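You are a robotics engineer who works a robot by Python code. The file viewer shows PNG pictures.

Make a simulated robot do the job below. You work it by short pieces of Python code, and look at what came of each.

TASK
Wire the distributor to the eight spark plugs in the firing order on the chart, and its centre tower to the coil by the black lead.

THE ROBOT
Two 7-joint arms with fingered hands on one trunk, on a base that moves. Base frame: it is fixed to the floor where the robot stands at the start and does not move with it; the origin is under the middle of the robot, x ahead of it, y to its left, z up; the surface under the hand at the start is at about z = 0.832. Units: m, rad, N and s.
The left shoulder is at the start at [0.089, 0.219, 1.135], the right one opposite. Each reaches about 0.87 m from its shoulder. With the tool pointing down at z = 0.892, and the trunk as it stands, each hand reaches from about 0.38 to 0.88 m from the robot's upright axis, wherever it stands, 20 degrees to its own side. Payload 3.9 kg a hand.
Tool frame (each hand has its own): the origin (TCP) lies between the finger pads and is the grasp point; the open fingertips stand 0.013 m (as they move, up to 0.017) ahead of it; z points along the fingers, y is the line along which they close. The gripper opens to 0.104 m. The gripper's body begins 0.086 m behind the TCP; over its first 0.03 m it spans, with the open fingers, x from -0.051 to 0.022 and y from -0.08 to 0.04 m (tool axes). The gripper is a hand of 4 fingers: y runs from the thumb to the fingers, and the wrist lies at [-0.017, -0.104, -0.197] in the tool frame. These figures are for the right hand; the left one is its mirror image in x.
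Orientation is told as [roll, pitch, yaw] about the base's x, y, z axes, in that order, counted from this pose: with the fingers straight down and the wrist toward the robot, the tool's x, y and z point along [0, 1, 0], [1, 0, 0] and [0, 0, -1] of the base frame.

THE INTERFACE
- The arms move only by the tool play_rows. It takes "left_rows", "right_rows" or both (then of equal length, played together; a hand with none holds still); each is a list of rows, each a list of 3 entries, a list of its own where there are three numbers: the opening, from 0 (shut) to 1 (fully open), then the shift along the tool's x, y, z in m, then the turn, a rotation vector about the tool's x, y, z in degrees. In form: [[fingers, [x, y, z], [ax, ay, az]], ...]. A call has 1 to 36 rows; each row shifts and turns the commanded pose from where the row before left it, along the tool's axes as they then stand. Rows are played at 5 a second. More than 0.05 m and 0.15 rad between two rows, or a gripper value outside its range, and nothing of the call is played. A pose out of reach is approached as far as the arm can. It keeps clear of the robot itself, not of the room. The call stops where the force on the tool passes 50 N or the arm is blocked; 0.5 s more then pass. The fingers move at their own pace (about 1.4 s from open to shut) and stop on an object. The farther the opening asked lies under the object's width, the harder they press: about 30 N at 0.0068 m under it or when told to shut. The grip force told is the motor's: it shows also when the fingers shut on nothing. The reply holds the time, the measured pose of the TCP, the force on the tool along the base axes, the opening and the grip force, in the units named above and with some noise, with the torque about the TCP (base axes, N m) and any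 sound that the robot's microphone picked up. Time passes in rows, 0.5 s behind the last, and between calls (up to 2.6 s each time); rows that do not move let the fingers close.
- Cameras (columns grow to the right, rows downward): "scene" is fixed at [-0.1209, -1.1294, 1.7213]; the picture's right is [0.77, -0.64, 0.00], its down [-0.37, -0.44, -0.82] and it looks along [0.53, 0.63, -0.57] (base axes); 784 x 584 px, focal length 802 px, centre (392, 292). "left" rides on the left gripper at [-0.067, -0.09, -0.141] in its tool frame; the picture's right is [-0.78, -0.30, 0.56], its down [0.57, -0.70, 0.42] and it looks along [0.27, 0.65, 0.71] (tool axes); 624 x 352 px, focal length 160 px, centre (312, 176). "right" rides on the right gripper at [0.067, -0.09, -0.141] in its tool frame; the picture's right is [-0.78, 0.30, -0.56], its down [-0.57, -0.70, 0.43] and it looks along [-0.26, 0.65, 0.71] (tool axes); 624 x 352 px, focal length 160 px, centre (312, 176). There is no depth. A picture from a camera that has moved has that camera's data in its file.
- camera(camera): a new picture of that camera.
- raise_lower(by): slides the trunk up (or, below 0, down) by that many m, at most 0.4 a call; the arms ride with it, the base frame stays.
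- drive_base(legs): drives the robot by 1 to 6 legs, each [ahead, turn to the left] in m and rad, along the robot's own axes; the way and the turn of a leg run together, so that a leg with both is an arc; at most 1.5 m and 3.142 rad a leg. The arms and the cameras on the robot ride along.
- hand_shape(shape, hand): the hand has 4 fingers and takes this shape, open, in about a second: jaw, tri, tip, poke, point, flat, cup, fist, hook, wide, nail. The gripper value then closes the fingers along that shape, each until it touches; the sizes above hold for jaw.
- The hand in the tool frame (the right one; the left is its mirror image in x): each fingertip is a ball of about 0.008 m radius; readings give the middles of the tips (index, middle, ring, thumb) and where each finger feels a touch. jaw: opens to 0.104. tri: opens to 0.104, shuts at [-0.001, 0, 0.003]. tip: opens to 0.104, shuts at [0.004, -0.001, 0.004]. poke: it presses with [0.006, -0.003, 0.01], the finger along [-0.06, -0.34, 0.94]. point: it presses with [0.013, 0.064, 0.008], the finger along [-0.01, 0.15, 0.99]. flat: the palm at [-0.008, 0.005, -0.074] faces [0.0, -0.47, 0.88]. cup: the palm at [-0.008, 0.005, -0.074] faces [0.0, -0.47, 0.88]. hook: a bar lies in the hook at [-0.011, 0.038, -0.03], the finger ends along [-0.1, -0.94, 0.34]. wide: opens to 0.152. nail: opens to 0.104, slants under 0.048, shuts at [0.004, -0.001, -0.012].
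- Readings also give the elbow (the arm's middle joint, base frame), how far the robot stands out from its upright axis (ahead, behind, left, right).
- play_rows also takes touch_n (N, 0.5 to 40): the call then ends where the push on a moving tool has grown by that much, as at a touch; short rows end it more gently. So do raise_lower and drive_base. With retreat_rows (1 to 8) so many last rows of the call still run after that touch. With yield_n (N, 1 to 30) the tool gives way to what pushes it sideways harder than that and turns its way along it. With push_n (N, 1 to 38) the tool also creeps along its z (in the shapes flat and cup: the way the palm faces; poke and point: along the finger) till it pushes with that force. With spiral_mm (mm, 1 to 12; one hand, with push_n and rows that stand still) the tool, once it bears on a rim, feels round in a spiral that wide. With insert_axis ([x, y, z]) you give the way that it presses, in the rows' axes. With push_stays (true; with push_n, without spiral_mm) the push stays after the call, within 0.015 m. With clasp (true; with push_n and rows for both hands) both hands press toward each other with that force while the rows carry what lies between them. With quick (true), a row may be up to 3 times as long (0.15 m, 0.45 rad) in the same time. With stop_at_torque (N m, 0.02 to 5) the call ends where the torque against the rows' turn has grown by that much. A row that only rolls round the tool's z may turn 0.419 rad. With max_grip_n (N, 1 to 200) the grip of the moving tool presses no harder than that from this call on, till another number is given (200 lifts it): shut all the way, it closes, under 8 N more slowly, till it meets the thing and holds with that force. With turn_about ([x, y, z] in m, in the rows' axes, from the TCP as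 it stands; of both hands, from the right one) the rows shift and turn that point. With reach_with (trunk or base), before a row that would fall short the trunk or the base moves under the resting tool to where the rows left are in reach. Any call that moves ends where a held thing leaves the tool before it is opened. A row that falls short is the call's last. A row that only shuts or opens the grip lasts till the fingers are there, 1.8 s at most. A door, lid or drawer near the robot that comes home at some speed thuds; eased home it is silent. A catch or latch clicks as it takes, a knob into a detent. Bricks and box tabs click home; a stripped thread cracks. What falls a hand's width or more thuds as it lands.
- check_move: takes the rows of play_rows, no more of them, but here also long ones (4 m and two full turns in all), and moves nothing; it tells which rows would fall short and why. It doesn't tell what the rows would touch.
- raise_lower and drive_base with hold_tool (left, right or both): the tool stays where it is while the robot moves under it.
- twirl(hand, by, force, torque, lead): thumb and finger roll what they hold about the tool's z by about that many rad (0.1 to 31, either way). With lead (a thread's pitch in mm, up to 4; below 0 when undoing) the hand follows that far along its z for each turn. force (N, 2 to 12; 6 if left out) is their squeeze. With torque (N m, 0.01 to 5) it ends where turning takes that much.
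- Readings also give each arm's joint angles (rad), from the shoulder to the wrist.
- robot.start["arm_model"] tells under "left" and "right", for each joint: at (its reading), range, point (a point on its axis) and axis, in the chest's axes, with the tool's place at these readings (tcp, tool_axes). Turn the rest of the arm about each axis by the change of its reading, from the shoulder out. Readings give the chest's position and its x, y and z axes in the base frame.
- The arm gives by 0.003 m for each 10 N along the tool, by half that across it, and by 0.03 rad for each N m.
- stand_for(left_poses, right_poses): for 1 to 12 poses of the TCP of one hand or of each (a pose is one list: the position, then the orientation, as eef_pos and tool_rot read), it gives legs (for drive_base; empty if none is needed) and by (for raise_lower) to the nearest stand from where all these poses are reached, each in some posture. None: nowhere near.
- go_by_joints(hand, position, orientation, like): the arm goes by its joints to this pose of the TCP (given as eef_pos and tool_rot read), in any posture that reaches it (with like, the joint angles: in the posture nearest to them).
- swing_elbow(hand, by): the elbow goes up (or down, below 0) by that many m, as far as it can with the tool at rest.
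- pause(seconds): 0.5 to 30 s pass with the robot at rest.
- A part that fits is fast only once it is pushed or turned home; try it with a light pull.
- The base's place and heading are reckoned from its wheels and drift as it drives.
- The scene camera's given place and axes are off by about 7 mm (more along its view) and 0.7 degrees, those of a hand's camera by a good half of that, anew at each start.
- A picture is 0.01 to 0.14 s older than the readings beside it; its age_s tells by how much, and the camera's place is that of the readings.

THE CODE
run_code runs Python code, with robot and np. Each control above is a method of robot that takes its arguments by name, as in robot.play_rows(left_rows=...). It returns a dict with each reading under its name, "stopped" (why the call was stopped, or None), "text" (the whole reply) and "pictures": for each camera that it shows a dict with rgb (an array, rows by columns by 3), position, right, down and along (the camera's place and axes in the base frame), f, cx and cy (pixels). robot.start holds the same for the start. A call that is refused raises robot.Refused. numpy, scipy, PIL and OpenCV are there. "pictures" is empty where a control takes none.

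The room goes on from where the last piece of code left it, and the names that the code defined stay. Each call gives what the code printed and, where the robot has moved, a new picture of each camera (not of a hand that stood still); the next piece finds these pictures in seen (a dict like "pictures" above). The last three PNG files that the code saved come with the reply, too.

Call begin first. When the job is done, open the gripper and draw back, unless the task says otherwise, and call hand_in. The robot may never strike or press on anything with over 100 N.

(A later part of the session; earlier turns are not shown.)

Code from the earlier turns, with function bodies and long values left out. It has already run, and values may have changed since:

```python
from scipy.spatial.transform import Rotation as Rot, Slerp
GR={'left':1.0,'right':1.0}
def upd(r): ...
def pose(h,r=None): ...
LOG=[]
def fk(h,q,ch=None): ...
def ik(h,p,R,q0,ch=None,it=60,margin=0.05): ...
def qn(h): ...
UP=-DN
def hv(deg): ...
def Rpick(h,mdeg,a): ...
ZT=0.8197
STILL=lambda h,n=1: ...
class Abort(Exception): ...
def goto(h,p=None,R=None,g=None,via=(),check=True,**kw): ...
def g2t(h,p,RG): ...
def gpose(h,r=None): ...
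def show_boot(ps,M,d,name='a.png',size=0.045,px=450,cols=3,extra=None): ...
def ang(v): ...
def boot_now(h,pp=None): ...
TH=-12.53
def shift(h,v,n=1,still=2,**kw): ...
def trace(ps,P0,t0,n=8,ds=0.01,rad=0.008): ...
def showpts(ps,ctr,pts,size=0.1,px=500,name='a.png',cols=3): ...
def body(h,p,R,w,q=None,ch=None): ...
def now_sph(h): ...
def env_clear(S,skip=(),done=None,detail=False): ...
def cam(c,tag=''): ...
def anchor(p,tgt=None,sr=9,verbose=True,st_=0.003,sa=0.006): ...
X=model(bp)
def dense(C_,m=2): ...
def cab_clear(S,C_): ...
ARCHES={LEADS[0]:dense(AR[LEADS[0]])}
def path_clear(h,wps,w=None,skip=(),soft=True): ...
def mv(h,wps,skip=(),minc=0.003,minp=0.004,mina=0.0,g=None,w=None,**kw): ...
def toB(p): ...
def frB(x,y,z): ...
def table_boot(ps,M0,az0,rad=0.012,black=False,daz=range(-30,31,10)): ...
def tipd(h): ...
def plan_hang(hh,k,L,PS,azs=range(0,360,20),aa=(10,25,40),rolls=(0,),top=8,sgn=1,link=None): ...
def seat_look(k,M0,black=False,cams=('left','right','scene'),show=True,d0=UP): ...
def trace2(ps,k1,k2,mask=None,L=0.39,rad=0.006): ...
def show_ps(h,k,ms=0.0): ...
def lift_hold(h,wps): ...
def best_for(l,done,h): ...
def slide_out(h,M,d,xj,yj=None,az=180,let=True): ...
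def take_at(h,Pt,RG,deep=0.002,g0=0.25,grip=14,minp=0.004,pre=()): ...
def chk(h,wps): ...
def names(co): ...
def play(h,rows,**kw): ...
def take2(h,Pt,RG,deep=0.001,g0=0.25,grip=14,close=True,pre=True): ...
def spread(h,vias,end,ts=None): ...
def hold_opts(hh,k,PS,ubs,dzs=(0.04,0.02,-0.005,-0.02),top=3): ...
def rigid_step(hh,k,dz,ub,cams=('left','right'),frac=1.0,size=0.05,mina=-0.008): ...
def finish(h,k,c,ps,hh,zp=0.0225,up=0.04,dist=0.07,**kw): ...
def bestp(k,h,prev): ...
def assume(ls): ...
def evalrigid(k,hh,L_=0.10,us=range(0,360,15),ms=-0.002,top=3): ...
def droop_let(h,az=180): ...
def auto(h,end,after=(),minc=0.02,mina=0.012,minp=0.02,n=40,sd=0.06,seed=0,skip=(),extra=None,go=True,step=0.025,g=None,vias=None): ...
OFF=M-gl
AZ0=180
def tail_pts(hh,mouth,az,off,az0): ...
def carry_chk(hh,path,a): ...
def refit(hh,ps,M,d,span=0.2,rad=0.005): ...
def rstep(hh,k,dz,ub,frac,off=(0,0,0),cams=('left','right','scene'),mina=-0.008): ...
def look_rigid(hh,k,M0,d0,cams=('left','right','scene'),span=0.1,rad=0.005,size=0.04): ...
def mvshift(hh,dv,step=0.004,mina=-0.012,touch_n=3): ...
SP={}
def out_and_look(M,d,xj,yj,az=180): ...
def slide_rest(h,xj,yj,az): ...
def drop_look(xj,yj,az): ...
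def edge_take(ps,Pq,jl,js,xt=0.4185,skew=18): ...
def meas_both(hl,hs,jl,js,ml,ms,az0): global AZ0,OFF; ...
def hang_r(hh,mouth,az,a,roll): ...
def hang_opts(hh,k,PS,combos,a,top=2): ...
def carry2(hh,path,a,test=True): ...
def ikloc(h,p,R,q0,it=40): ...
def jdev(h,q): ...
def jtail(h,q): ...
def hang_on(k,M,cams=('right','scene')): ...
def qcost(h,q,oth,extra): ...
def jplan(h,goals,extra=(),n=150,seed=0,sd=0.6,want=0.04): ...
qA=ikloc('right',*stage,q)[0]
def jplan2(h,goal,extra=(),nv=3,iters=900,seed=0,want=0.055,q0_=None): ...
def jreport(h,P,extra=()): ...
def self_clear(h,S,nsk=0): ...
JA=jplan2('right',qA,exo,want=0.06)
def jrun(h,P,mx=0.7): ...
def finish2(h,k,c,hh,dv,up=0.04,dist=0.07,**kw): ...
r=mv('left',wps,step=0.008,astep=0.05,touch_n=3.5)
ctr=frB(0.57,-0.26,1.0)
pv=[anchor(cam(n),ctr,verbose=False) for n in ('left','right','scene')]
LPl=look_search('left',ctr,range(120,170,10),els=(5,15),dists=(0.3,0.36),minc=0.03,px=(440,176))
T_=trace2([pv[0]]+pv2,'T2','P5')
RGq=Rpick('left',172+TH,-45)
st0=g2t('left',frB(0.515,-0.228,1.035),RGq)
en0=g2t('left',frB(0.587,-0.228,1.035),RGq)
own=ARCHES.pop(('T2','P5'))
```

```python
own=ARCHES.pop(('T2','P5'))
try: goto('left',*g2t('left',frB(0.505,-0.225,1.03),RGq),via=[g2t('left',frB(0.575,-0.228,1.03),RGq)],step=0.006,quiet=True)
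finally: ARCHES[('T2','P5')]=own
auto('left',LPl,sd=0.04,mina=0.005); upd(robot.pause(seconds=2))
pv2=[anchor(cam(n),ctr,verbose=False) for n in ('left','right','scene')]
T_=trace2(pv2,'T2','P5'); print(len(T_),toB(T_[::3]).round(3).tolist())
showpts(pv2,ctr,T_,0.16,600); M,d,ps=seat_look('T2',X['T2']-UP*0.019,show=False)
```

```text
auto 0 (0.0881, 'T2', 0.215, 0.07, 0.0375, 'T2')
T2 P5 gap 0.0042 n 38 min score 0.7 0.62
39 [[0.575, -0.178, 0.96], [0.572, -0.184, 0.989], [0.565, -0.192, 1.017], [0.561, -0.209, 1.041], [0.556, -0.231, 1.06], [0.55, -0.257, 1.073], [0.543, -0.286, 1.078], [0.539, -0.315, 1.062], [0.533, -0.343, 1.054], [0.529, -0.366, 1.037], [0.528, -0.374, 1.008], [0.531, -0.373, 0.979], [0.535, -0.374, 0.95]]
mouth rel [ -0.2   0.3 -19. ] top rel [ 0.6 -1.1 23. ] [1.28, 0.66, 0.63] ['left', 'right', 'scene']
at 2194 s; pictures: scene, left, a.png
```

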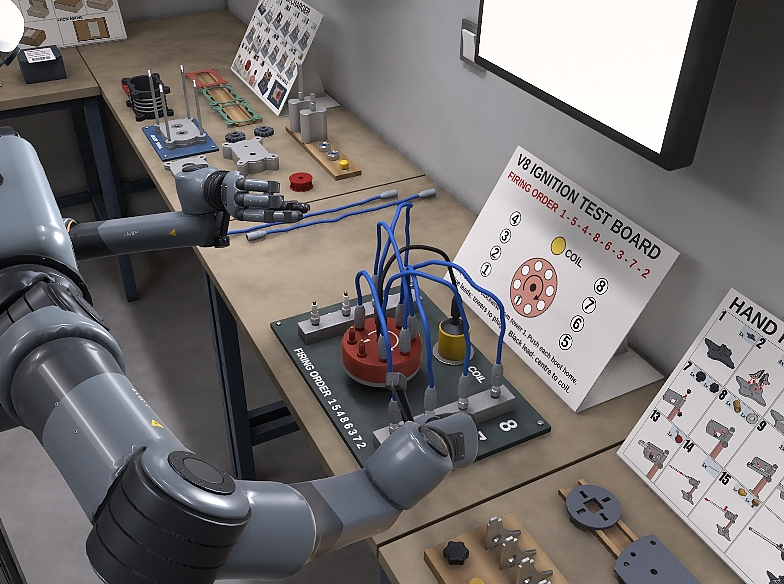

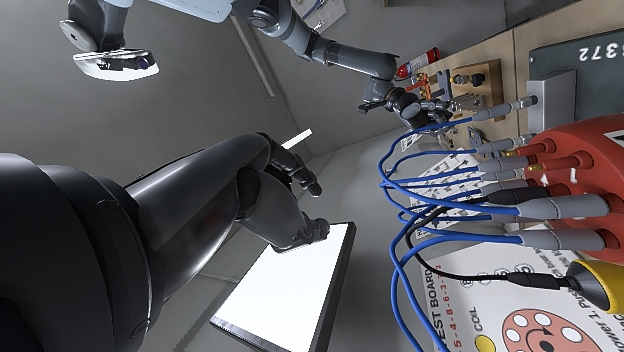

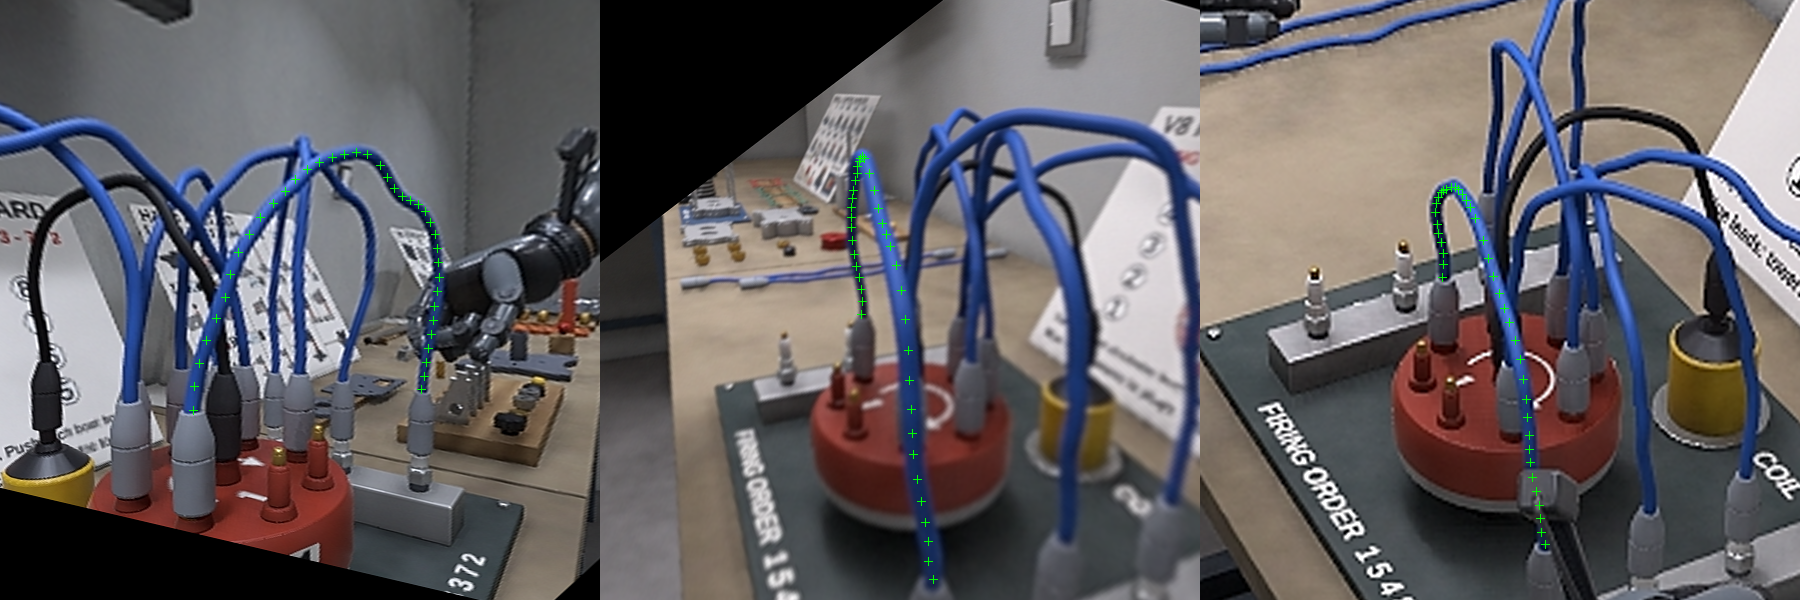

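```python
ARCHES[('T2','P5')]=dense(T_); A_real=dict(ARCHES)
PS8=show_ps('right','T8',0.0); PS8l=show_ps('left','T8',0.0); PSP2=show_ps('right','P2',0.0)
for x in PS8: print(x[1]['beta'],x[1]['ub'],round(x[3]*1e3),round(x[4]*1e3),x[1]['q'].round(1).tolist(),end=' | ')
print()
r1=plan_hang('left','T8',0.295,PS8,azs=range(140,300,15),aa=(10,),skew=22,top=10)
for x in PSP2: print(x[1]['beta'],x[1]['ub'],round(x[3]*1e3),round(x[4]*1e3),x[1]['q'].round(1).tolist(),end=' | ')
```

```text
T8 right [(33, 150, 1, 6, 0.3), (42, 140, -2, 6, 0.3), (25, 160, 2, 5, 0.4), (25, 150, -5, 7, 0.3), (42, 150, 6, 4, 0.3), (33, 160, 8, 4, 0.4), (52, 130, -4, 6, 0.1), (33, 140, -7, 8, 0.3), (42, 160, 15, 3, 0.4), (52, 140, 4, 3, 0.2), (25, 170, 10, 2, 0.4), (33, 200, 8, 2, 0.4), (33, 170, 16, 2, 0.4), (52, 190, 12, 2, 0.4)]
T8 left [(33, 140, 2, 7, 0.3), (42, 130, -2, 5, 0.4), (42, 140, 6, 4, 0.3), (25, 140, -3, 9, 0.2), (25, 150, 4, 5, 0.1), (33, 130, -6, 8, 0.4), (33, 150, 9, 4, 0.2), (52, 190, 8, 3, 0.3), (42, 190, 8, 3, 0.4), (52, 130, 2, 2, 0.5), (25, 180, 11, 2, 0.4), (33, 190, 7, 2, 0.4), (33, 180, 11, 2, 0.4), (25, 190, 7, 2, 0.4)]
P2 right [(33, 220, 16, 15, 0.2), (42, 220, 14, 12, 0.2), (25, 220, 20, 19, 0.2), (33, 210, 26, 16, 0.1), (25, 210, 27, 21, 0.1), (42, 210, 25, 11, 0.1), (25, 230, 5, 9, 0.3), (33, 200, 38, 10, 0.2), (52, 220, 12, 9, 0.2), (52, 210, 24, 8, 0.2), (33, 190, 45, 7, 0.2), (33, 230, 3, 5, 0.3), (42, 230, -1, 3, 0.3), (33, 180, 50, 4, 0.1)]
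33 150 1 6 [1.8, 0.2, -1.9, 1.6, 1.8, -1.7, -2.2] | 42 140 -2 6 [1.8, 0.1, -1.9, 1.4, 1.9, -1.8, -2.0] | 25 160 2 5 [1.8, 0.3, -1.9, 1.6, 1.8, -1.7, -2.4] | 25 150 -5 7 [1.8, 0.3, -1.8, 1.5, 1.9, -1.7, -2.3] | 42 150 6 4 [1.8, 0.2, -1.9, 1.6, 1.8, -1.7, -2.1] | 33 160 8 4 [1.8, 0.3, -1.9, 1.7, 1.7, -1.6, -2.3] | 52 130 -4 6 [1.7, -0.0, -1.9, 1.2, 1.9, -1.9, -1.9] | 33 140 -7 8 [1.8, 0.2, -1.8, 1.4, 1.9, -1.7, -2.2] | 42 160 15 3 [1.9, 0.2, -2.0, 1.7, 1.7, -1.6, -2.1] | 52 140 4 3 [1.8, 0.0, -2.0, 1.4, 1.8, -1.8, -1.9] | 25 170 10 2 [1.8, 0.4, -1.9, 1.8, 1.7, -1.6, -2.5] | 33 200 8 2 [1.9, 0.5, -2.1, 2.1, 1.2, -1.4, -2.6] | 33 170 16 2 [1.9, 0.3, -1.9, 1.8, 1.6, -1.6, -2.4] | 52 190 12 2 [2.0, 0.3, -2.2, 2.1, 1.1, -1.5, -2.1] | 42 200 8 2 [1.9, 0.4, -2.2, 2.2, 1.1, -1.4, -2.4] | 42 190 12 2 [1.9, 0.4, -2.1, 2.1, 1.3, -1.4, -2.3] | 52 200 8 2 [1.9, 0.4, -2.2, 2.2, 0.9, -1.5, -2.1] | 33 190 12 2 [1.9, 0.4, -2.0, 2.0, 1.4, -1.5, -2.5] | 25 200 8 3 [1.9, 0.5, -2.0, 2.0, 1.4, -1.4, -2.8] | 42 130 -9 7 [1.7, 0.1, -1.9, 1.3, 1.9, -1.8, -2.0] | 
5.1 az290 a10 ro0 mg0.52 env205 ar120 tail-ar1 | push 25,160 mg0.35 ar2 env5 pair12 tail23 q[1.8, 0.7, -1.3, 1.9, 1.2, -1.5, 2.4]
3.5 az170 a10 ro0 mg0.41 env237 ar161 tail-ar18 | push 33,200 mg0.40 ar8 env2 pair24 tail18 q[1.4, 0.9, -0.7, 1.9, 2.3, -1.6, 0.1]
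3.4 az245 a10 ro0 mg0.38 env263 ar142 tail-ar3 | push 52,130 mg0.13 ar-4 env6 pair8 tail31 q[1.6, 0.9, -1.0, 2.1, 1.4, -1.2, 1.7]
3.3 az155 a10 ro0 mg0.21 env209 ar165 tail-ar17 | push 33,200 mg0.40 ar8 env2 pair44 tail17 q[1.4, 0.8, -0.7, 1.7, 2.4, -1.8, -0.1]
3.2 az185 a10 ro0 mg0.54 env265 ar158 tail-ar18 | push 42,200 mg0.36 ar8 env2 pair16 tail21 q[1.3, 0.9, -0.7, 2.0, 2.1, -1.4, 0.4]
3.1 az230 a10 ro0 mg0.36 env270 ar148 tail-ar8 | push 42,200 mg0.36 ar8 env2 pair10 tail25 q[1.5, 0.9, -0.9, 2.2, 1.6, -1.1, 1.4]
2.8 az200 a10 ro0 mg0.44 env275 ar154 tail-ar16 | push 52,200 mg0.33 ar8 env2 pair7 tail18 q[1.3, 0.9, -0.7, 2.1, 2.0, -1.3, 0.7]
2.8 az215 a10 ro0 mg0.38 env273 ar150 tail-ar13 | push 52,200 mg0.33 ar8 env2 pair5 tail12 q[1.4, 0.9, -0.8, 2.1, 1.8, -1.2, 1.0]
33 220 16 15 [0.6, -0.2, -1.0, 1.3, -0.3, -1.7, 2.4] | 42 220 14 12 [0.5, -0.2, -1.0, 1.4, -0.5, -1.6, 2.4] | 25 220 20 19 [0.7, -0.2, -1.0, 1.2, -0.1, -1.8, 2.4] | 33 210 26 16 [0.7, -0.3, -1.0, 1.2, -0.3, -1.8, 2.6] | 25 210 27 21 [0.8, -0.3, -1.0, 1.1, -0.1, -1.9, 2.5] | 42 210 25 11 [0.5, -0.3, -1.0, 1.2, -0.5, -1.7, 2.6] | 25 230 5 9 [0.7, -0.1, -1.0, 1.3, -0.1, -1.7, 2.2] | 33 200 38 10 [1.8, -0.1, -1.9, 1.3, 1.4, -1.5, -2.8] | 52 220 12 9 [0.3, -0.2, -1.0, 1.4, -0.7, -1.4, 2.5] | 52 210 24 8 [0.4, -0.2, -1.0, 1.3, -0.7, -1.5, 2.7] | 33 190 45 7 [1.7, -0.2, -1.9, 1.1, 1.4, -1.6, -2.8] | 33 230 3 5 [0.6, -0.1, -1.0, 1.4, -0.3, -1.6, 2.2] | 42 230 -1 3 [0.4, -0.1, -1.0, 1.5, -0.5, -1.4, 2.3] | 33 180 50 4 [1.6, -0.3, -1.8, 0.9, 1.4, -1.7, -2.8] |
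at 2194 s; pictures: none, as the robot has not moved
```

```python
MF,dF=SP['F']; tgt=g2t('left',MF+dF*0.014+UP*0.11+hv(270+TH)*0.04,Rpick('left',ang(-dF),0))
auto('left',tgt,vias=[frB(0.5,0.08,1.05)],sd=0.04,g=0.26); print(qn('left'))
ps=[anchor(cam('left'),MF,verbose=True),anchor(cam('scene'),MF,verbose=False)]
M,d=table_boot(ps,MF,ang(-dF),rad=0.006,daz=range(-10,11,5)); show_boot(ps,M,d,size=0.06)
RGp=Rpick('left',ang(-d),0); print(chk('left',[g2t('left',M+d*0.014+UP*0.07,RGp),g2t('left',M+d*0.014,RGp),g2t('left',frB(0.29,0.26,0.83),Rpick('left',185+TH,0)),g2t('left',frB(0.3,0.26,0.77),Rpick('left',185+TH,-24))]).split('\n')[0][:200])
```

```text
auto 0 (0.1103, 'table', 0.3142, 0.39, 0.1225, 'T2')
[ 0.592  1.333 -0.754  0.892 -0.93   1.461  1.312]
left anchor mm [ 1.5  0.  -0.4] deg [ 0.01 -0.01  0.1 ] n 4 rms 0.36
boot [0.5407 0.3084 0.8295] 168.1742162167727 [1.31, 1.04]
every row is in reach
at 2212 s; pictures: scene, left, a.png
```

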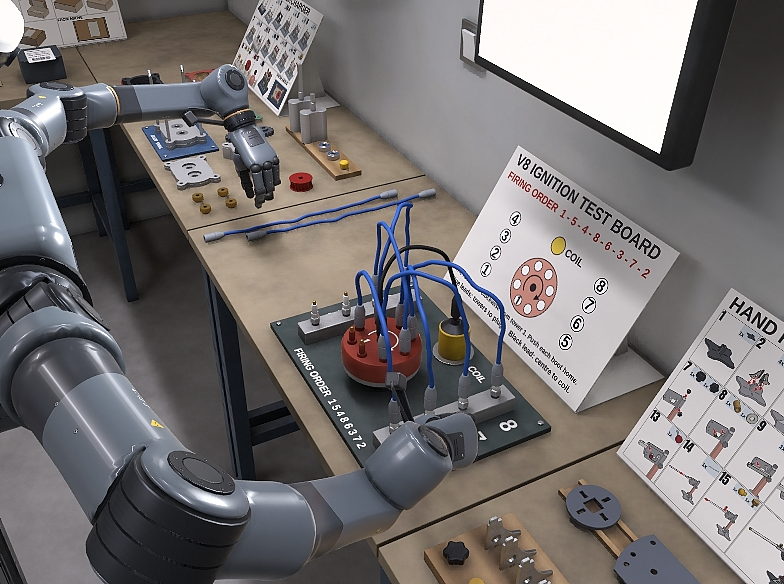

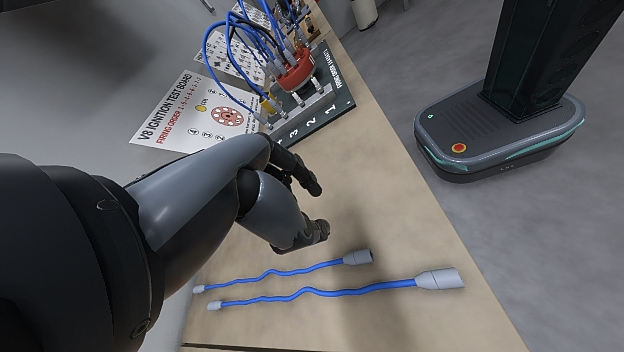

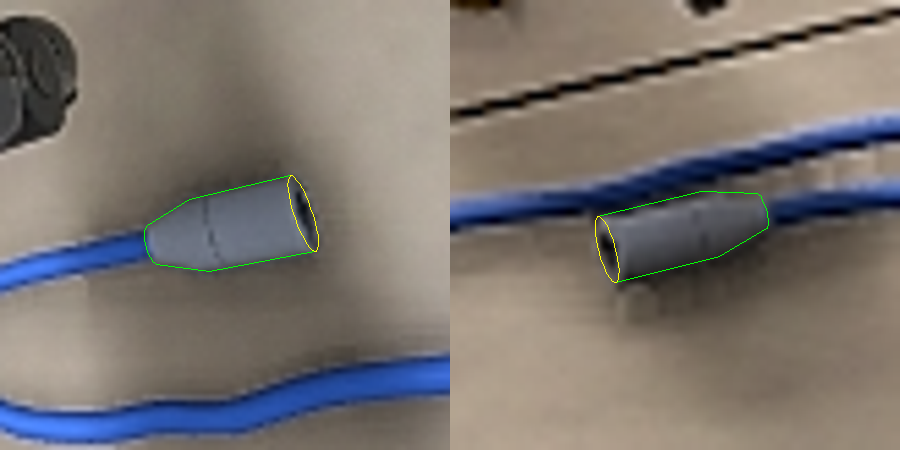

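```python
def pinch_boot(h,M,d):
    RGp=Rpick(h,ang(-d),0); Pg=M+d*0.014; Pg[2]=ZT+0.0098
    mv(h,[g2t(h,Pg+UP*0.07,RGp),g2t(h,Pg+UP*0.022,RGp)],g=0.28,exact=True,step=0.02)
    r=goto(h,*g2t(h,Pg-UP*0.001,RGp),step=0.003,touch_n=3.5,quiet=True); z0=gpose(h)[0][2]; print('pinch z',z0-ZT)
    if z0-ZT>0.0125: raise Abort('high')
    GR[h]=0.0; r=play(h,STILL(h,4),max_grip_n=12); print(r[h+'_grip_width'],r.get(h+'_touch'))
    if not 0.009<r[h+'_grip_width']<0.021: raise Abort('width')
pinch_boot('left',M,d); slide_rest('left',0.316,0.26,185); Pq,ps=drop_look(0.316,0.26,185)
```

```text
pinch z 0.009397692905075195
0.0112 [[-0.0064, 0.0052, 0.0038], None, None, [-0.0003, -0.0111, 0.0038]]
0.0114 [[-0.0054, 0.0057, 0.0037], None, None, [-0.0018, -0.0097, 0.0041]]
0.0114
left anchor mm [ 0.7  0.5 -0.6] deg [0.04 0.01 0.04] n 2 rms 0.23
at 2247 s; pictures: scene, left, a.png
```

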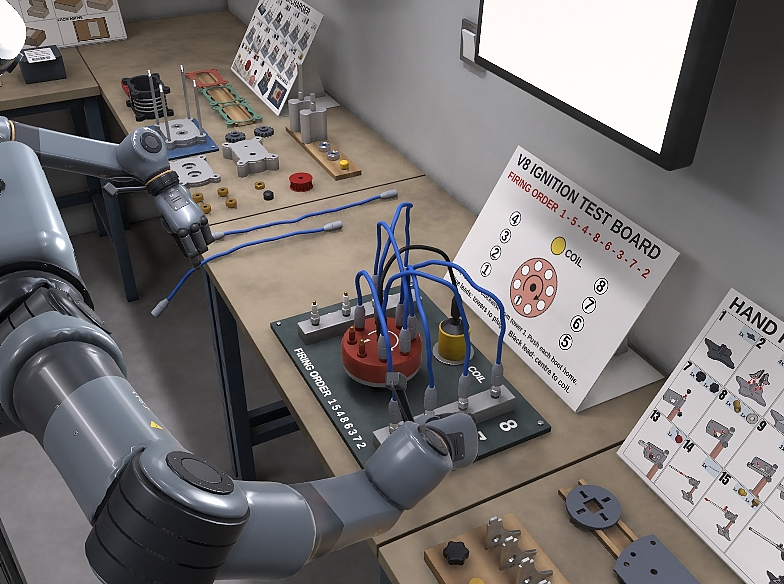

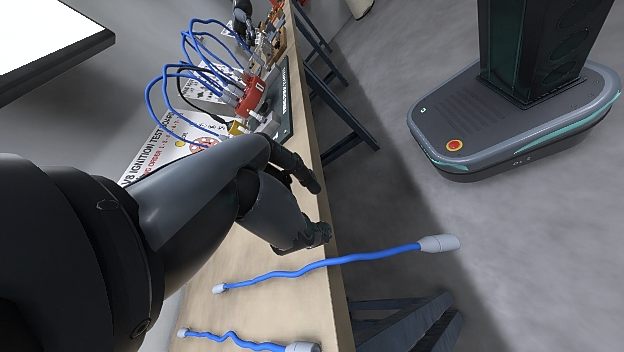

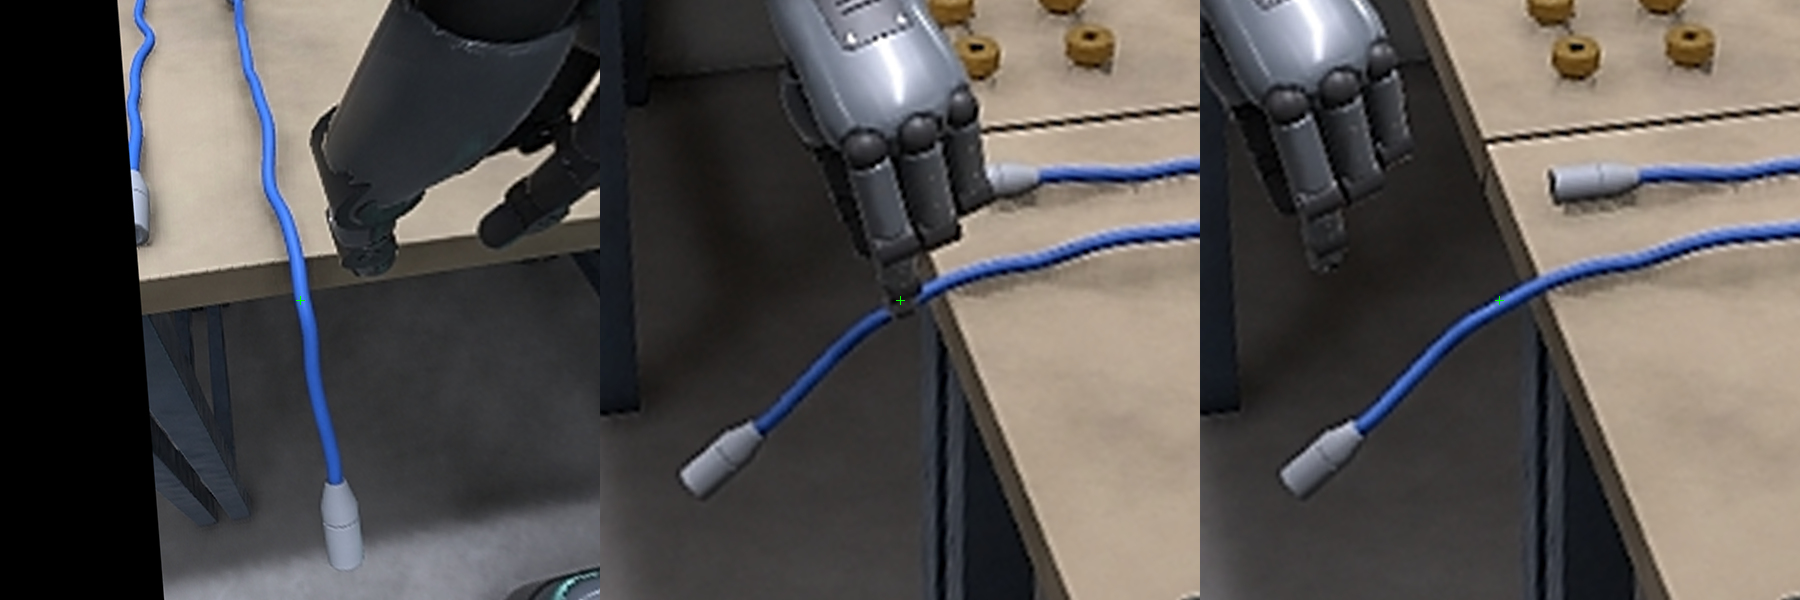

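```python
Lh=edge_take(ps,Pq,(336,483),(160,430),skew=12)
h='left'; shift(h,UP*0.012,3,4); print(tipd(h),qn(h))
if tipd(h)>0.0178:
    lift_hold(h,[(frB(0.425,0.255,0.88),Rpick(h,180+TH,6)),(frB(0.44,0.23,0.97),Rpick(h,183+TH,20)),(frB(0.45,0.19,1.08),Rpick(h,186+TH,30)),(frB(0.45,0.15,1.17),Rpick(h,188+TH,32)),(frB(0.44,0.10,1.26),Rpick(h,190+TH,32))])
    upd(robot.pause(seconds=2)); print(qn(h))
```

```text
L 0.095 [0.4185 0.2669 0.8151] slope -26.0 az 180 [0.98 0.98 0.98 0.98 0.98 0.98 0.98 0.98 0.97 0.97 0.96 0.87 0.89 0.88]
err mm (tool) [ 1.7 -2.1  0.2] None
tipd 0.0196 [-0.007, 0.0073, 0.0049] [0.0, -0.011, 0.0041] None
0.0196 [-0.403  1.299 -0.07   1.365 -0.883  1.093  0.979]
0.0182 [-0.0072, 0.0058, 0.0057] [-0.0003, -0.011, 0.006]
0.0182 [-0.0072, 0.0058, 0.0057] [-0.0003, -0.011, 0.006]
0.0182 [-0.0072, 0.0058, 0.0057] [-0.0003, -0.011, 0.006]
0.0182 [-0.0072, 0.0058, 0.0057] [-0.0003, -0.011, 0.006]
0.0182 [-0.0072, 0.0058, 0.0057] [-0.0003, -0.011, 0.006]
[ 0.96   1.569 -0.599  1.408 -0.731  1.943  2.548]
at 2284 s; pictures: scene, left, a.png
```

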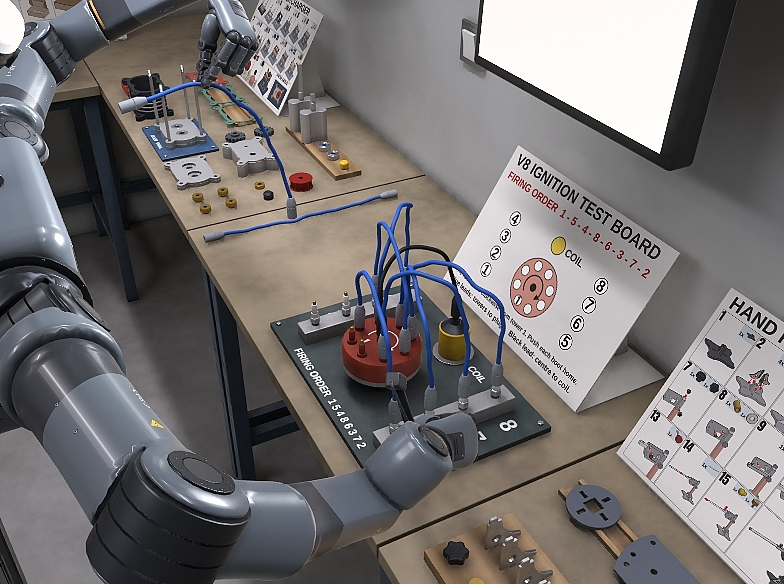

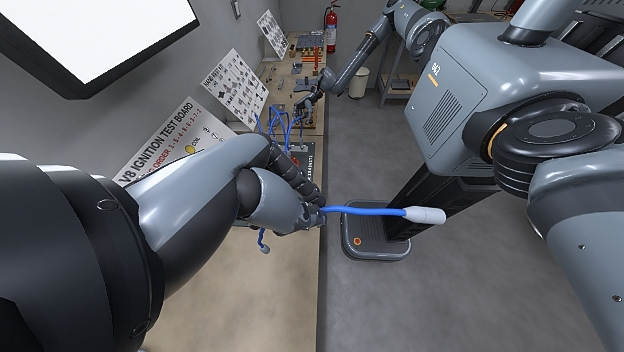

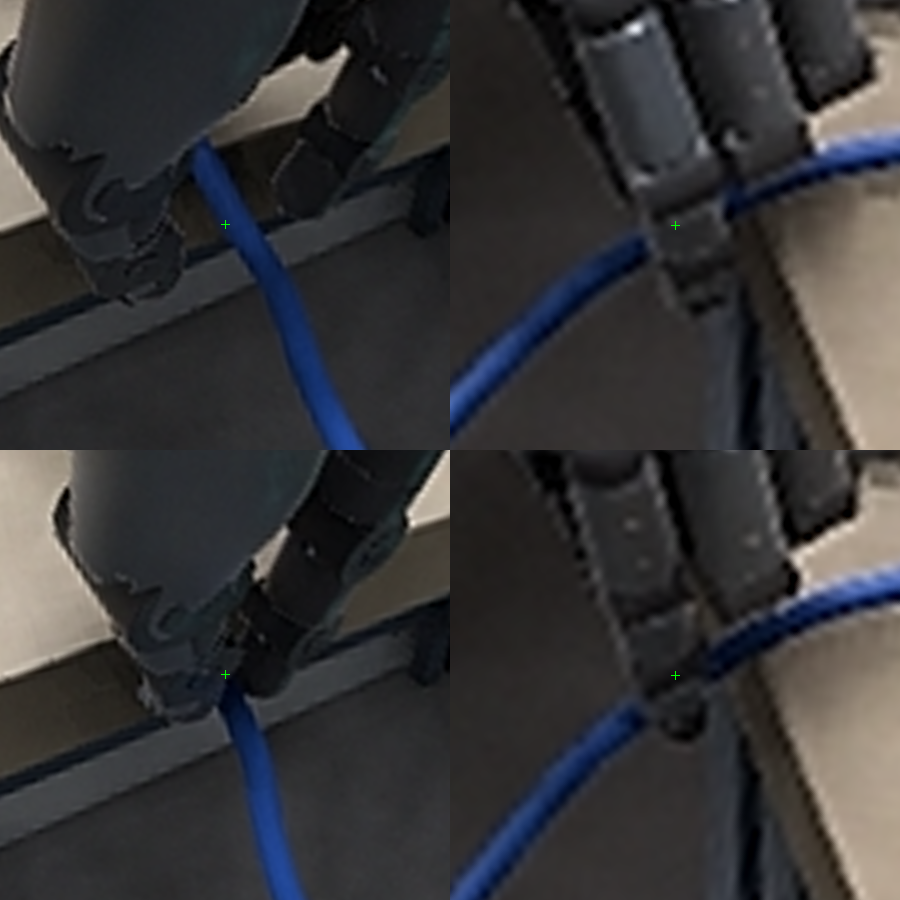

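```python
M=meas_both((266,250),(292,218),(405,213),(147,100),(443,217),(120,106),190)
gl=gpose('left')[0]; Mb,db=boot_now('left'); STICK=np.linspace(Mb,gl,14)-gl
TT,s_=trace(LOG[-2:],M+UP*0.042,UP,n=16,rad=0.006); print(((toB(TT)-toB(M))*1e3).round().tolist(),np.round(s_,1))
AC=10
for a_ in (32,22):
    print('a',a_); hang_opts('left','T8',PS8,[(az,0) for az in (140,155,170,185,200,230,245,260)],a_,top=3)
```

```text
hang [ 0.5789 -0.0214  0.9783] [-0.0003 -0.0003  1.    ] [1.11, 1.08] [1.11, 1.08]
OFF [ 0.1311  0.0021 -0.2827]
[1.26, 1.17]
mouth [0.3161 0.031  1.2417] axis [ 0.9696 -0.2006  0.1404] in tool [-0.1001 -0.0452  0.0924] [ 0.6913  0.3315 -0.6421]
[[0.0, 0.0, 42.0], [-3.0, -1.0, 52.0], [-5.0, -0.0, 61.0], [-7.0, 1.0, 71.0], [-9.0, 1.0, 81.0], [-11.0, 1.0, 90.0], [-13.0, 1.0, 100.0], [-16.0, 1.0, 110.0], [-19.0, 0.0, 119.0], [-23.0, -1.0, 128.0], [-26.0, -2.0, 137.0], [-29.0, -3.0, 146.0], [-33.0, -3.0, 156.0], [-36.0, -2.0, 165.0], [-39.0, -1.0, 174.0], [-42.0, 1.0, 183.0], [-45.0, 4.0, 192.0]] [0.8 0.8 0.8 0.8 0.8 0.9 0.9 0.9 0.9 0.9 0.9 0.8 0.8 0.9 0.9 0.8]
a 32
140 0 mg 0.25 [ 1.9  0.9 -1.8  1.4 -0.4  1.8  2. ] tail-ar 6 hand-ar 148 [(33, 200, 32, 3, 8, 2), (52, 190, 51, 27, 12, 2), (42, 200, 45, 13, 8, 2)]
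155 0 mg 0.47 [ 1.9  1.  -1.7  1.6 -0.4  1.5  2.3] tail-ar 8 hand-ar 146 [(33, 200, 12, 5, 8, 2), (52, 190, 33, 27, 12, 2), (42, 200, 28, 13, 8, 2)]
170 0 mg 0.53 [ 2.   1.1 -1.8  1.7 -0.4  1.3  2.5] tail-ar 9 hand-ar 144 [(52, 190, 25, 27, 12, 2), (42, 200, 9, 20, 8, 2), (52, 200, 30, 27, 8, 2)]
185 0 mg 0.35 [ 2.1  1.2 -1.9  1.8 -0.3  1.   2.7] tail-ar 10 hand-ar 140 [(42, 200, 8, 24, 8, 2), (52, 200, 23, 27, 8, 2), (33, 200, -7, 21, 8, 2)]
200 0 mg 0.2 [ 2.3  1.1 -2.1  2.  -0.2  0.8  2.8] tail-ar 9 hand-ar 135 [(52, 200, -18, 23, 8, 2), (42, 200, -29, 13, 8, 2), (33, 200, -41, -2, 8, 2)]
230 0 mg 0.05 [ 2.8  0.9 -2.5  2.1  0.4  0.3  2.8] tail-ar 5 hand-ar 126 [(52, 190, -11, 16, 12, 2), (33, 200, -12, 8, 8, 2), (42, 190, -15, 12, 12, 2)]
245 0 mg -0.01 [ 2.9  0.7 -2.5  2.2  0.6  0.2  3. ] tail-ar 2 hand-ar 123 [(52, 200, 5, 28, 8, 2), (42, 200, 3, 25, 8, 2), (33, 200, -3, 22, 8, 2)]
260 0 mg -0.02 [ 2.9  0.5 -2.5  2.2  1.   0.   3. ] tail-ar 0 hand-ar 120 [(52, 130, 5, 29, -4, 6), (33, 200, 10, 23, 8, 2), (42, 200, 9, 25, 8, 2)]
a 22
140 0 mg 0.37 [ 1.9  1.  -1.7  1.5 -0.5  1.6  2. ] tail-ar 6 hand-ar 158 [(33, 200, 32, 3, 8, 2), (52, 190, 51, 27, 12, 2), (42, 200, 45, 13, 8, 2)]
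155 0 mg 0.58 [ 1.9  1.1 -1.7  1.7 -0.5  1.4  2.2] tail-ar 8 hand-ar 156 [(33, 200, 12, 5, 8, 2), (52, 190, 33, 27, 12, 2), (42, 200, 28, 13, 8, 2)]
170 0 mg 0.54 [ 2.   1.2 -1.8  1.8 -0.5  1.2  2.5] tail-ar 9 hand-ar 153 [(52, 190, 25, 27, 12, 2), (42, 200, 9, 20, 8, 2), (52, 200, 30, 27, 8, 2)]
185 0 mg 0.32 [ 2.2  1.2 -1.9  1.9 -0.4  1.   2.7] tail-ar 10 hand-ar 149 [(42, 200, 8, 24, 8, 2), (52, 200, 23, 27, 8, 2), (33, 200, -7, 21, 8, 2)]
200 0 mg 0.15 [ 2.4  1.2 -2.2  2.  -0.3  0.7  2.9] tail-ar 9 hand-ar 145 [(52, 200, -18, 23, 8, 2), (42, 200, -29, 13, 8, 2), (33, 200, -41, -2, 8, 2)]
230 0 mg -0.01 [ 2.8  0.8 -2.5  2.1  0.3  0.3  3. ] tail-ar 5 hand-ar 136 [(33, 200, -14, 8, 8, 2), (42, 200, -16, 11, 8, 2), (52, 190, -17, 16, 12, 2)]
245 0 mg -0.03 [ 2.9  0.6 -2.5  2.2  0.6  0.1  3. ] tail-ar 2 hand-ar 133 [(52, 200, -2, 28, 8, 2), (42, 200, -3, 25, 8, 2), (33, 200, -9, 22, 8, 2)]
260 0 mg -0.05 [ 2.9  0.5 -2.5  2.1  0.9  0.   3. ] tail-ar 0 hand-ar 129 [(52, 130, 6, 29, -4, 6), (52, 140, -1, 29, 4, 3), (42, 130, -10, 26, -9, 7)]
at 2284 s; pictures: a.png
```

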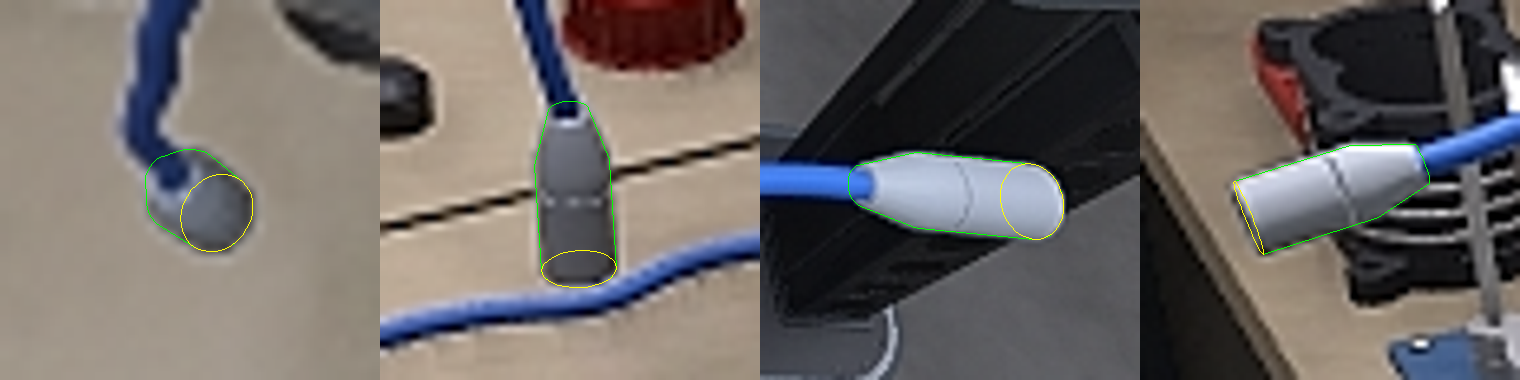

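```python
def tail_pts(hh,mouth,az,off,az0):
    o=Rot.from_euler('z',az-az0,degrees=True).apply(off); t=np.linspace(0,1,34); t=np.r_[t,0.985,0.995]; t.sort()
    f_=np.interp(t,[0,0.15,0.32,0.45,0.58,0.68,0.8,0.9,0.96,0.99,1],[0,0,0.085,0.175,0.275,0.345,0.46,0.6,0.74,0.88,1])
    Pm=np.array(mouth)+UP*t[:,None]*(-o[2])-o*[1,1,0]*f_[:,None]
    return np.c_[Pm,np.where(t<0.14,0.01,0.004)]
p_,R_=pose('right'); mv('right',[(p_+hv(250+TH)*0.04+UP*0.05,R_)],step=0.02,touch_n=5); print(qn('right'))
exo=[dense(tail_pts('left',M,190,OFF,AZ0)[:,:3]),dense(gl+STICK)]
JC=jplan2('right',qA,exo,nv=4,iters=1500,want=0.06); jreport('right',JC[1],exo)
```

```text
[ 0.571  1.92  -1.257  2.128  0.223  0.26   2.391]
start/goal 0.067 0.099 short 0 50 [[0.82, 1.85, -1.0, 2.1, 1.17, -0.52, 1.65], [0.77, 1.36, -1.02, 1.77, -0.21, -0.64, 0.89], [1.98, 0.86, -1.2, 2.34, 1.08, -0.5, 0.06], [1.87, 0.54, -1.85, 2.16, 1.1, -0.89, -1.45], [2.03, 0.49, -1.84, 2.28, 1.61, -1.61, -2.28]]
[[0.6, -0.53, 1.04], [0.64, -0.56, 1.07], [0.65, -0.57, 1.1]]
[[0.69, -0.58, 1.09], [0.73, -0.58, 1.09], [0.76, -0.56, 1.1]]
[[0.74, -0.32, 1.23], [0.58, -0.1, 1.33], [0.35, 0.01, 1.32]]
[[0.42, 0.0, 1.2], [0.46, -0.03, 1.09], [0.49, -0.09, 0.98]]
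[[0.48, -0.14, 0.98], [0.47, -0.19, 0.98], [0.45, -0.24, 1.0]]
env 0.067 rightstuff pair 0.312 arch 0.102 self 0.356
env 0.127 light pair 0.312 arch 0.1 self 0.404
env 0.074 light pair 0.064 arch 0.076 self 0.115
env 0.064 P1 pair 0.076 arch 0.058 self 0.115
env 0.064 P1 pair 0.151 arch 0.08 self 0.156
at 2287 s; pictures: scene, right
```

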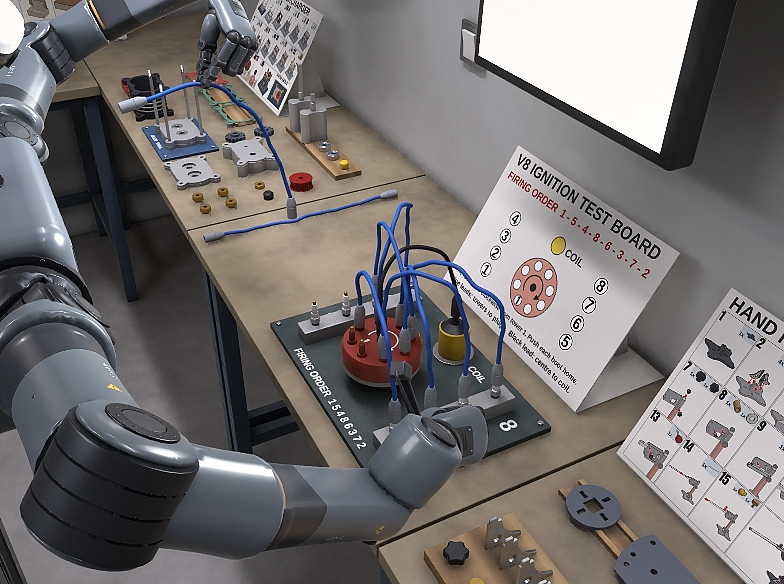

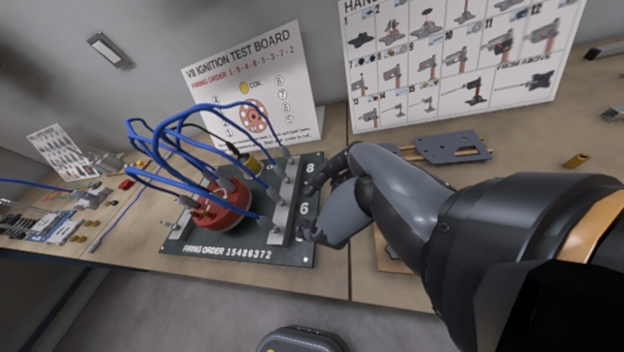

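```python
pF,RF=fk('right',JA[1][0])[:2]
auto('right',(pF,RF),vias=[frB(0.52,-0.46,0.97),frB(0.47,-0.33,0.95)],sd=0.025,minc=0.02,mina=0.025,n=60); print(qn('right'),JA[1][0].round(2))
JC=jplan2('right',qA,exo,nv=3,want=0.06); jreport('right',JC[1],exo)
```

```text
auto 17 (0.0531, 'rightstuff', 0.1886, -0.25, 0.0309, 'T2')
right p=[0.3982, -0.395, 0.9142] rpy=[ 42.7 -11.7 -28.4] F=[2.4, -2.7, 4.3] w=0.0301 gf=0.1 q=[0.44, 1.43, -1.24, 2.53, -0.43, -0.88, 2.48] STOP:stopped in row 19 (right hand): the arm was blocked (arm near the robot's body); the commanded pose is now the {'stops so far': 1}
right p=[0.3982, -0.395, 0.9142] rpy=[ 42.7 -11.7 -28.4] F=[2.4, -2.7, 4.3] w=0.0301 gf=0.1 q=[0.44, 1.43, -1.24, 2.53, -0.43, -0.88, 2.48] STOP:stopped in row 19 (right hand): the arm was blocked (arm near the robot's body); the commanded pose is now the {'stops so far': 1}
Traceback (most recent call last):
  File "code350", line 2, in <module>
    auto('right',(pF,RF),vias=[frB(0.52,-0.46,0.97),frB(0.47,-0.33,0.95)],sd=0.025,minc=0.02,mina=0.025,n=60); print(qn('right'),JA[1][0].round(2))
    ~~~~^^^^^^^^^^^^^^^^^^^^^^^^^^^^^^^^^^^^^^^^^^^^^^^^^^^^^^^^^^^^^^^^^^^^^^^^^^^^^^^^^^^^^^^^^^^^^^^^^^^^^
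  File "code278", line 19, in auto
    if go: mv(h,wp,step=step,touch_n=5,g=g,skip=skip,mina=-0.02,minc=0.0,minp=0.0)
           ~~^^^^^^^^^^^^^^^^^^^^^^^^^^^^^^^^^^^^^^^^^^^^^^^^^^^^^^^^^^^^^^^^^^^^^
  File "code67", line 22, in mv
    if bad: brief(h); raise Abort('stopped')
                      ^^^^^^^^^^^^^^^^^^^^^^
Abort: stopped
at 2300 s; pictures: scene, right
```

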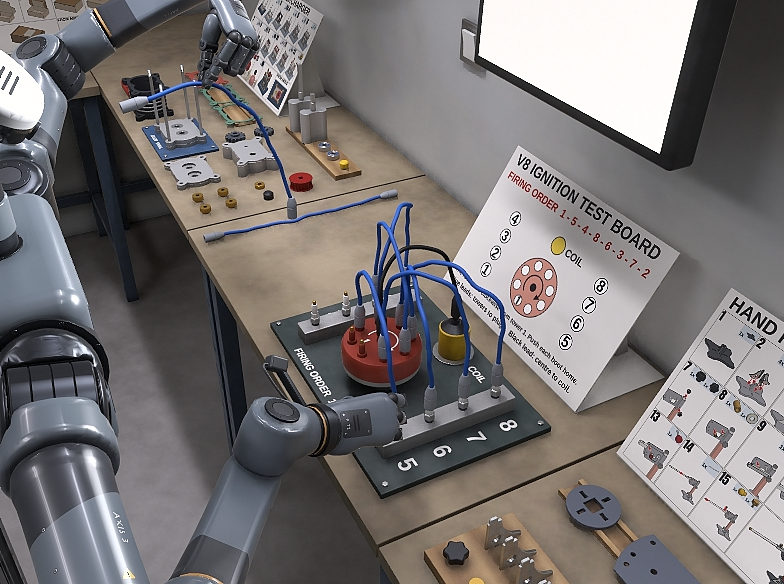

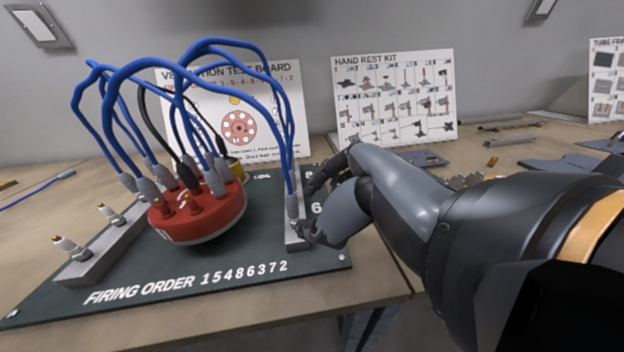

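```python
r=upd(robot.pause(seconds=0.6)); print(r['text'])
print(toB(gpose('right')[0]),toB(gpose('left')[0]),tipd('left'),env_clear(now_sph('right')))
```

```text
t: 2302.3
left_eef_pos: [0.455, 0.0056, 1.2608]
left_tool_rot: [-0.552, 0.128, -1.411]
left_force: [-0.4, -0.5, 0.2]
left_mean force: [0.16, -0.07, -0.35]
left_ft_torque: [0.02, 0.0, -0.01]
left_grip_width: 0.0002
left_finger_force: 14.5
left_shape: tip
left_fingertips: [[-0.0072, 0.0058, 0.0057], [0.0116, -0.0015, -0.0576], [0.0298, -0.0049, -0.0644], [-0.0003, -0.011, 0.006]]
left_joint angles: [1.492, 1.59, -1.065, 1.267, -0.609, 2.03, 2.574]
left_elbow: [0.28, 0.1988, 1.2554]
right_eef_pos: [0.402, -0.5064, 0.934]
right_tool_rot: [0.736, -0.207, -0.709]
right_force: [-0.4, -0.6, 0.2]
right_mean force: [-0.27, 0.32, -0.14]
right_ft_torque: [0.02, 0.0, -0.04]
right_grip_width: 0.0301
right_finger_force: 0.0
right_shape: tip
right_fingertips: [[0.009, 0.0214, 0.0045], [-0.0107, -0.0028, -0.0457], [-0.0299, -0.0066, -0.054], [0.0, -0.0232, 0.0018]]
right_joint angles: [-0.288, 1.482, -0.412, 2.529, -0.26, -0.78, 2.367]
right_elbow: [-0.0661, -0.734, 1.1096]
trunk travel left (down, up): [-0.602, 0.338]
robot x, y, heading: [-0.0148, -0.2205, -0.208]
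stands out: [0.553, 0.24, 0.55, 0.582]
chest position: [-0.013, -0.2219, 1.1491]
chest axes: [[0.9781, -0.2083, -0.0002], [0.2083, 0.9781, -0.0001], [0.0002, 0.0, 1.0]]
stops so far: 1
[ 0.5047 -0.4047  0.9339] [0.4392 0.1005 1.26  ] 0.0182 (np.float64(0.02754821662438897), 'P5')
at 2302 s; pictures: scene
```

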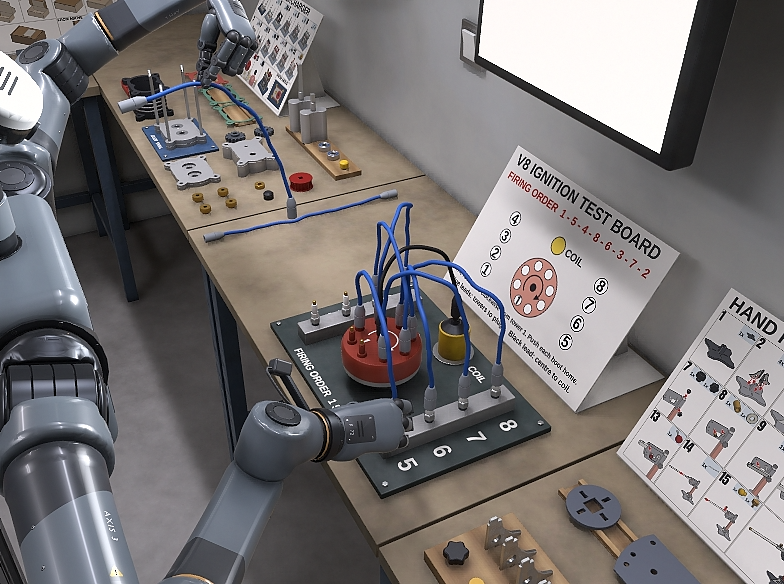

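```python
r=upd(robot.raise_lower(by=0.08,hold_tool='both')); print(r['stopped'],r['chest position'],qn('right'),qn('left'),toB(gpose('right')[0]),toB(gpose('left')[0]),tipd('left'))
```

```text
None [-0.013, -0.2219, 1.1491] [-0.288  1.482 -0.412  2.529 -0.26  -0.78   2.367] [ 1.492  1.59  -1.065  1.267 -0.609  2.03   2.574] [ 0.5047 -0.4048  0.9339] [0.4391 0.1005 1.26  ] 0.0182
at 2303 s; pictures: scene
```

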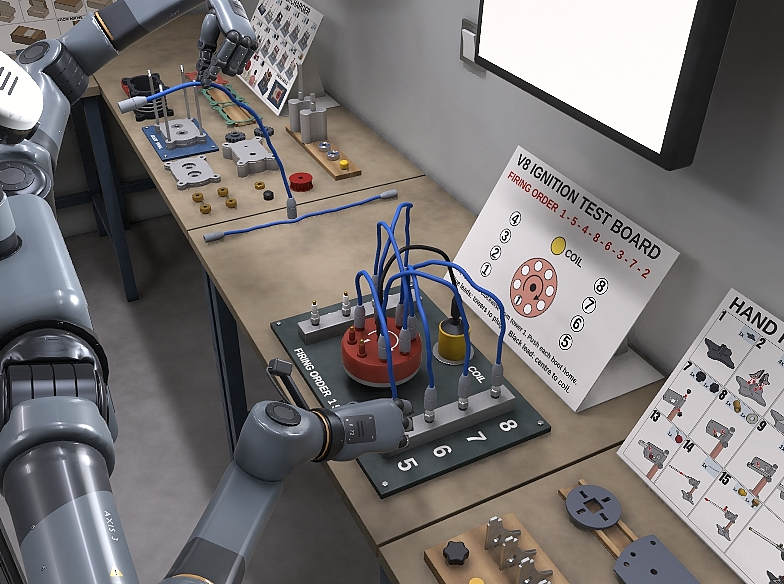

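```python
print([l for l in r['text'].split('\n') if not l.startswith(('left_','right_'))])
```

```text
['t: 2302.7', 'right hand out of reach, approached as far as the arm can: row 1', 'trunk travel left (down, up): [-0.602, 0.338]', 'robot x, y, heading: [-0.0148, -0.2205, -0.208]', 'stands out: [0.553, 0.24, 0.55, 0.582]', 'chest position: [-0.013, -0.2219, 1.1491]', 'chest axes: [[0.9781, -0.2083, -0.0001], [0.2083, 0.9781, -0.0001], [0.0001, 0.0, 1.0]]', 'stops so far: 1']
at 2303 s; pictures: none, as the robot has not moved
```

```python
S=now_sph('right'); cl=[min(cab_clear(S+np.r_[0,0,z,0],C_) for C_ in ARCHES.values()) for z in (0,0.03,0.06,0.08)]; print(np.round(cl,3),env_clear(now_sph('left')+np.r_[0,0,0.08,0]))
if min(cl)>0.004:
    r=upd(robot.raise_lower(by=0.08,touch_n=6)); print(r['stopped'],r['chest position'],toB(gpose('right')[0]),toB(gpose('left')[0]),tipd('left'))
```

```text
[0.029 0.027 0.027 0.028] (np.float64(0.31780110221202484), 'light')
None [-0.0136, -0.2236, 1.2284] [ 0.5041 -0.4064  1.0139] [0.4399 0.0997 1.3393] 0.0182
at 2308 s; pictures: scene, right, left
```

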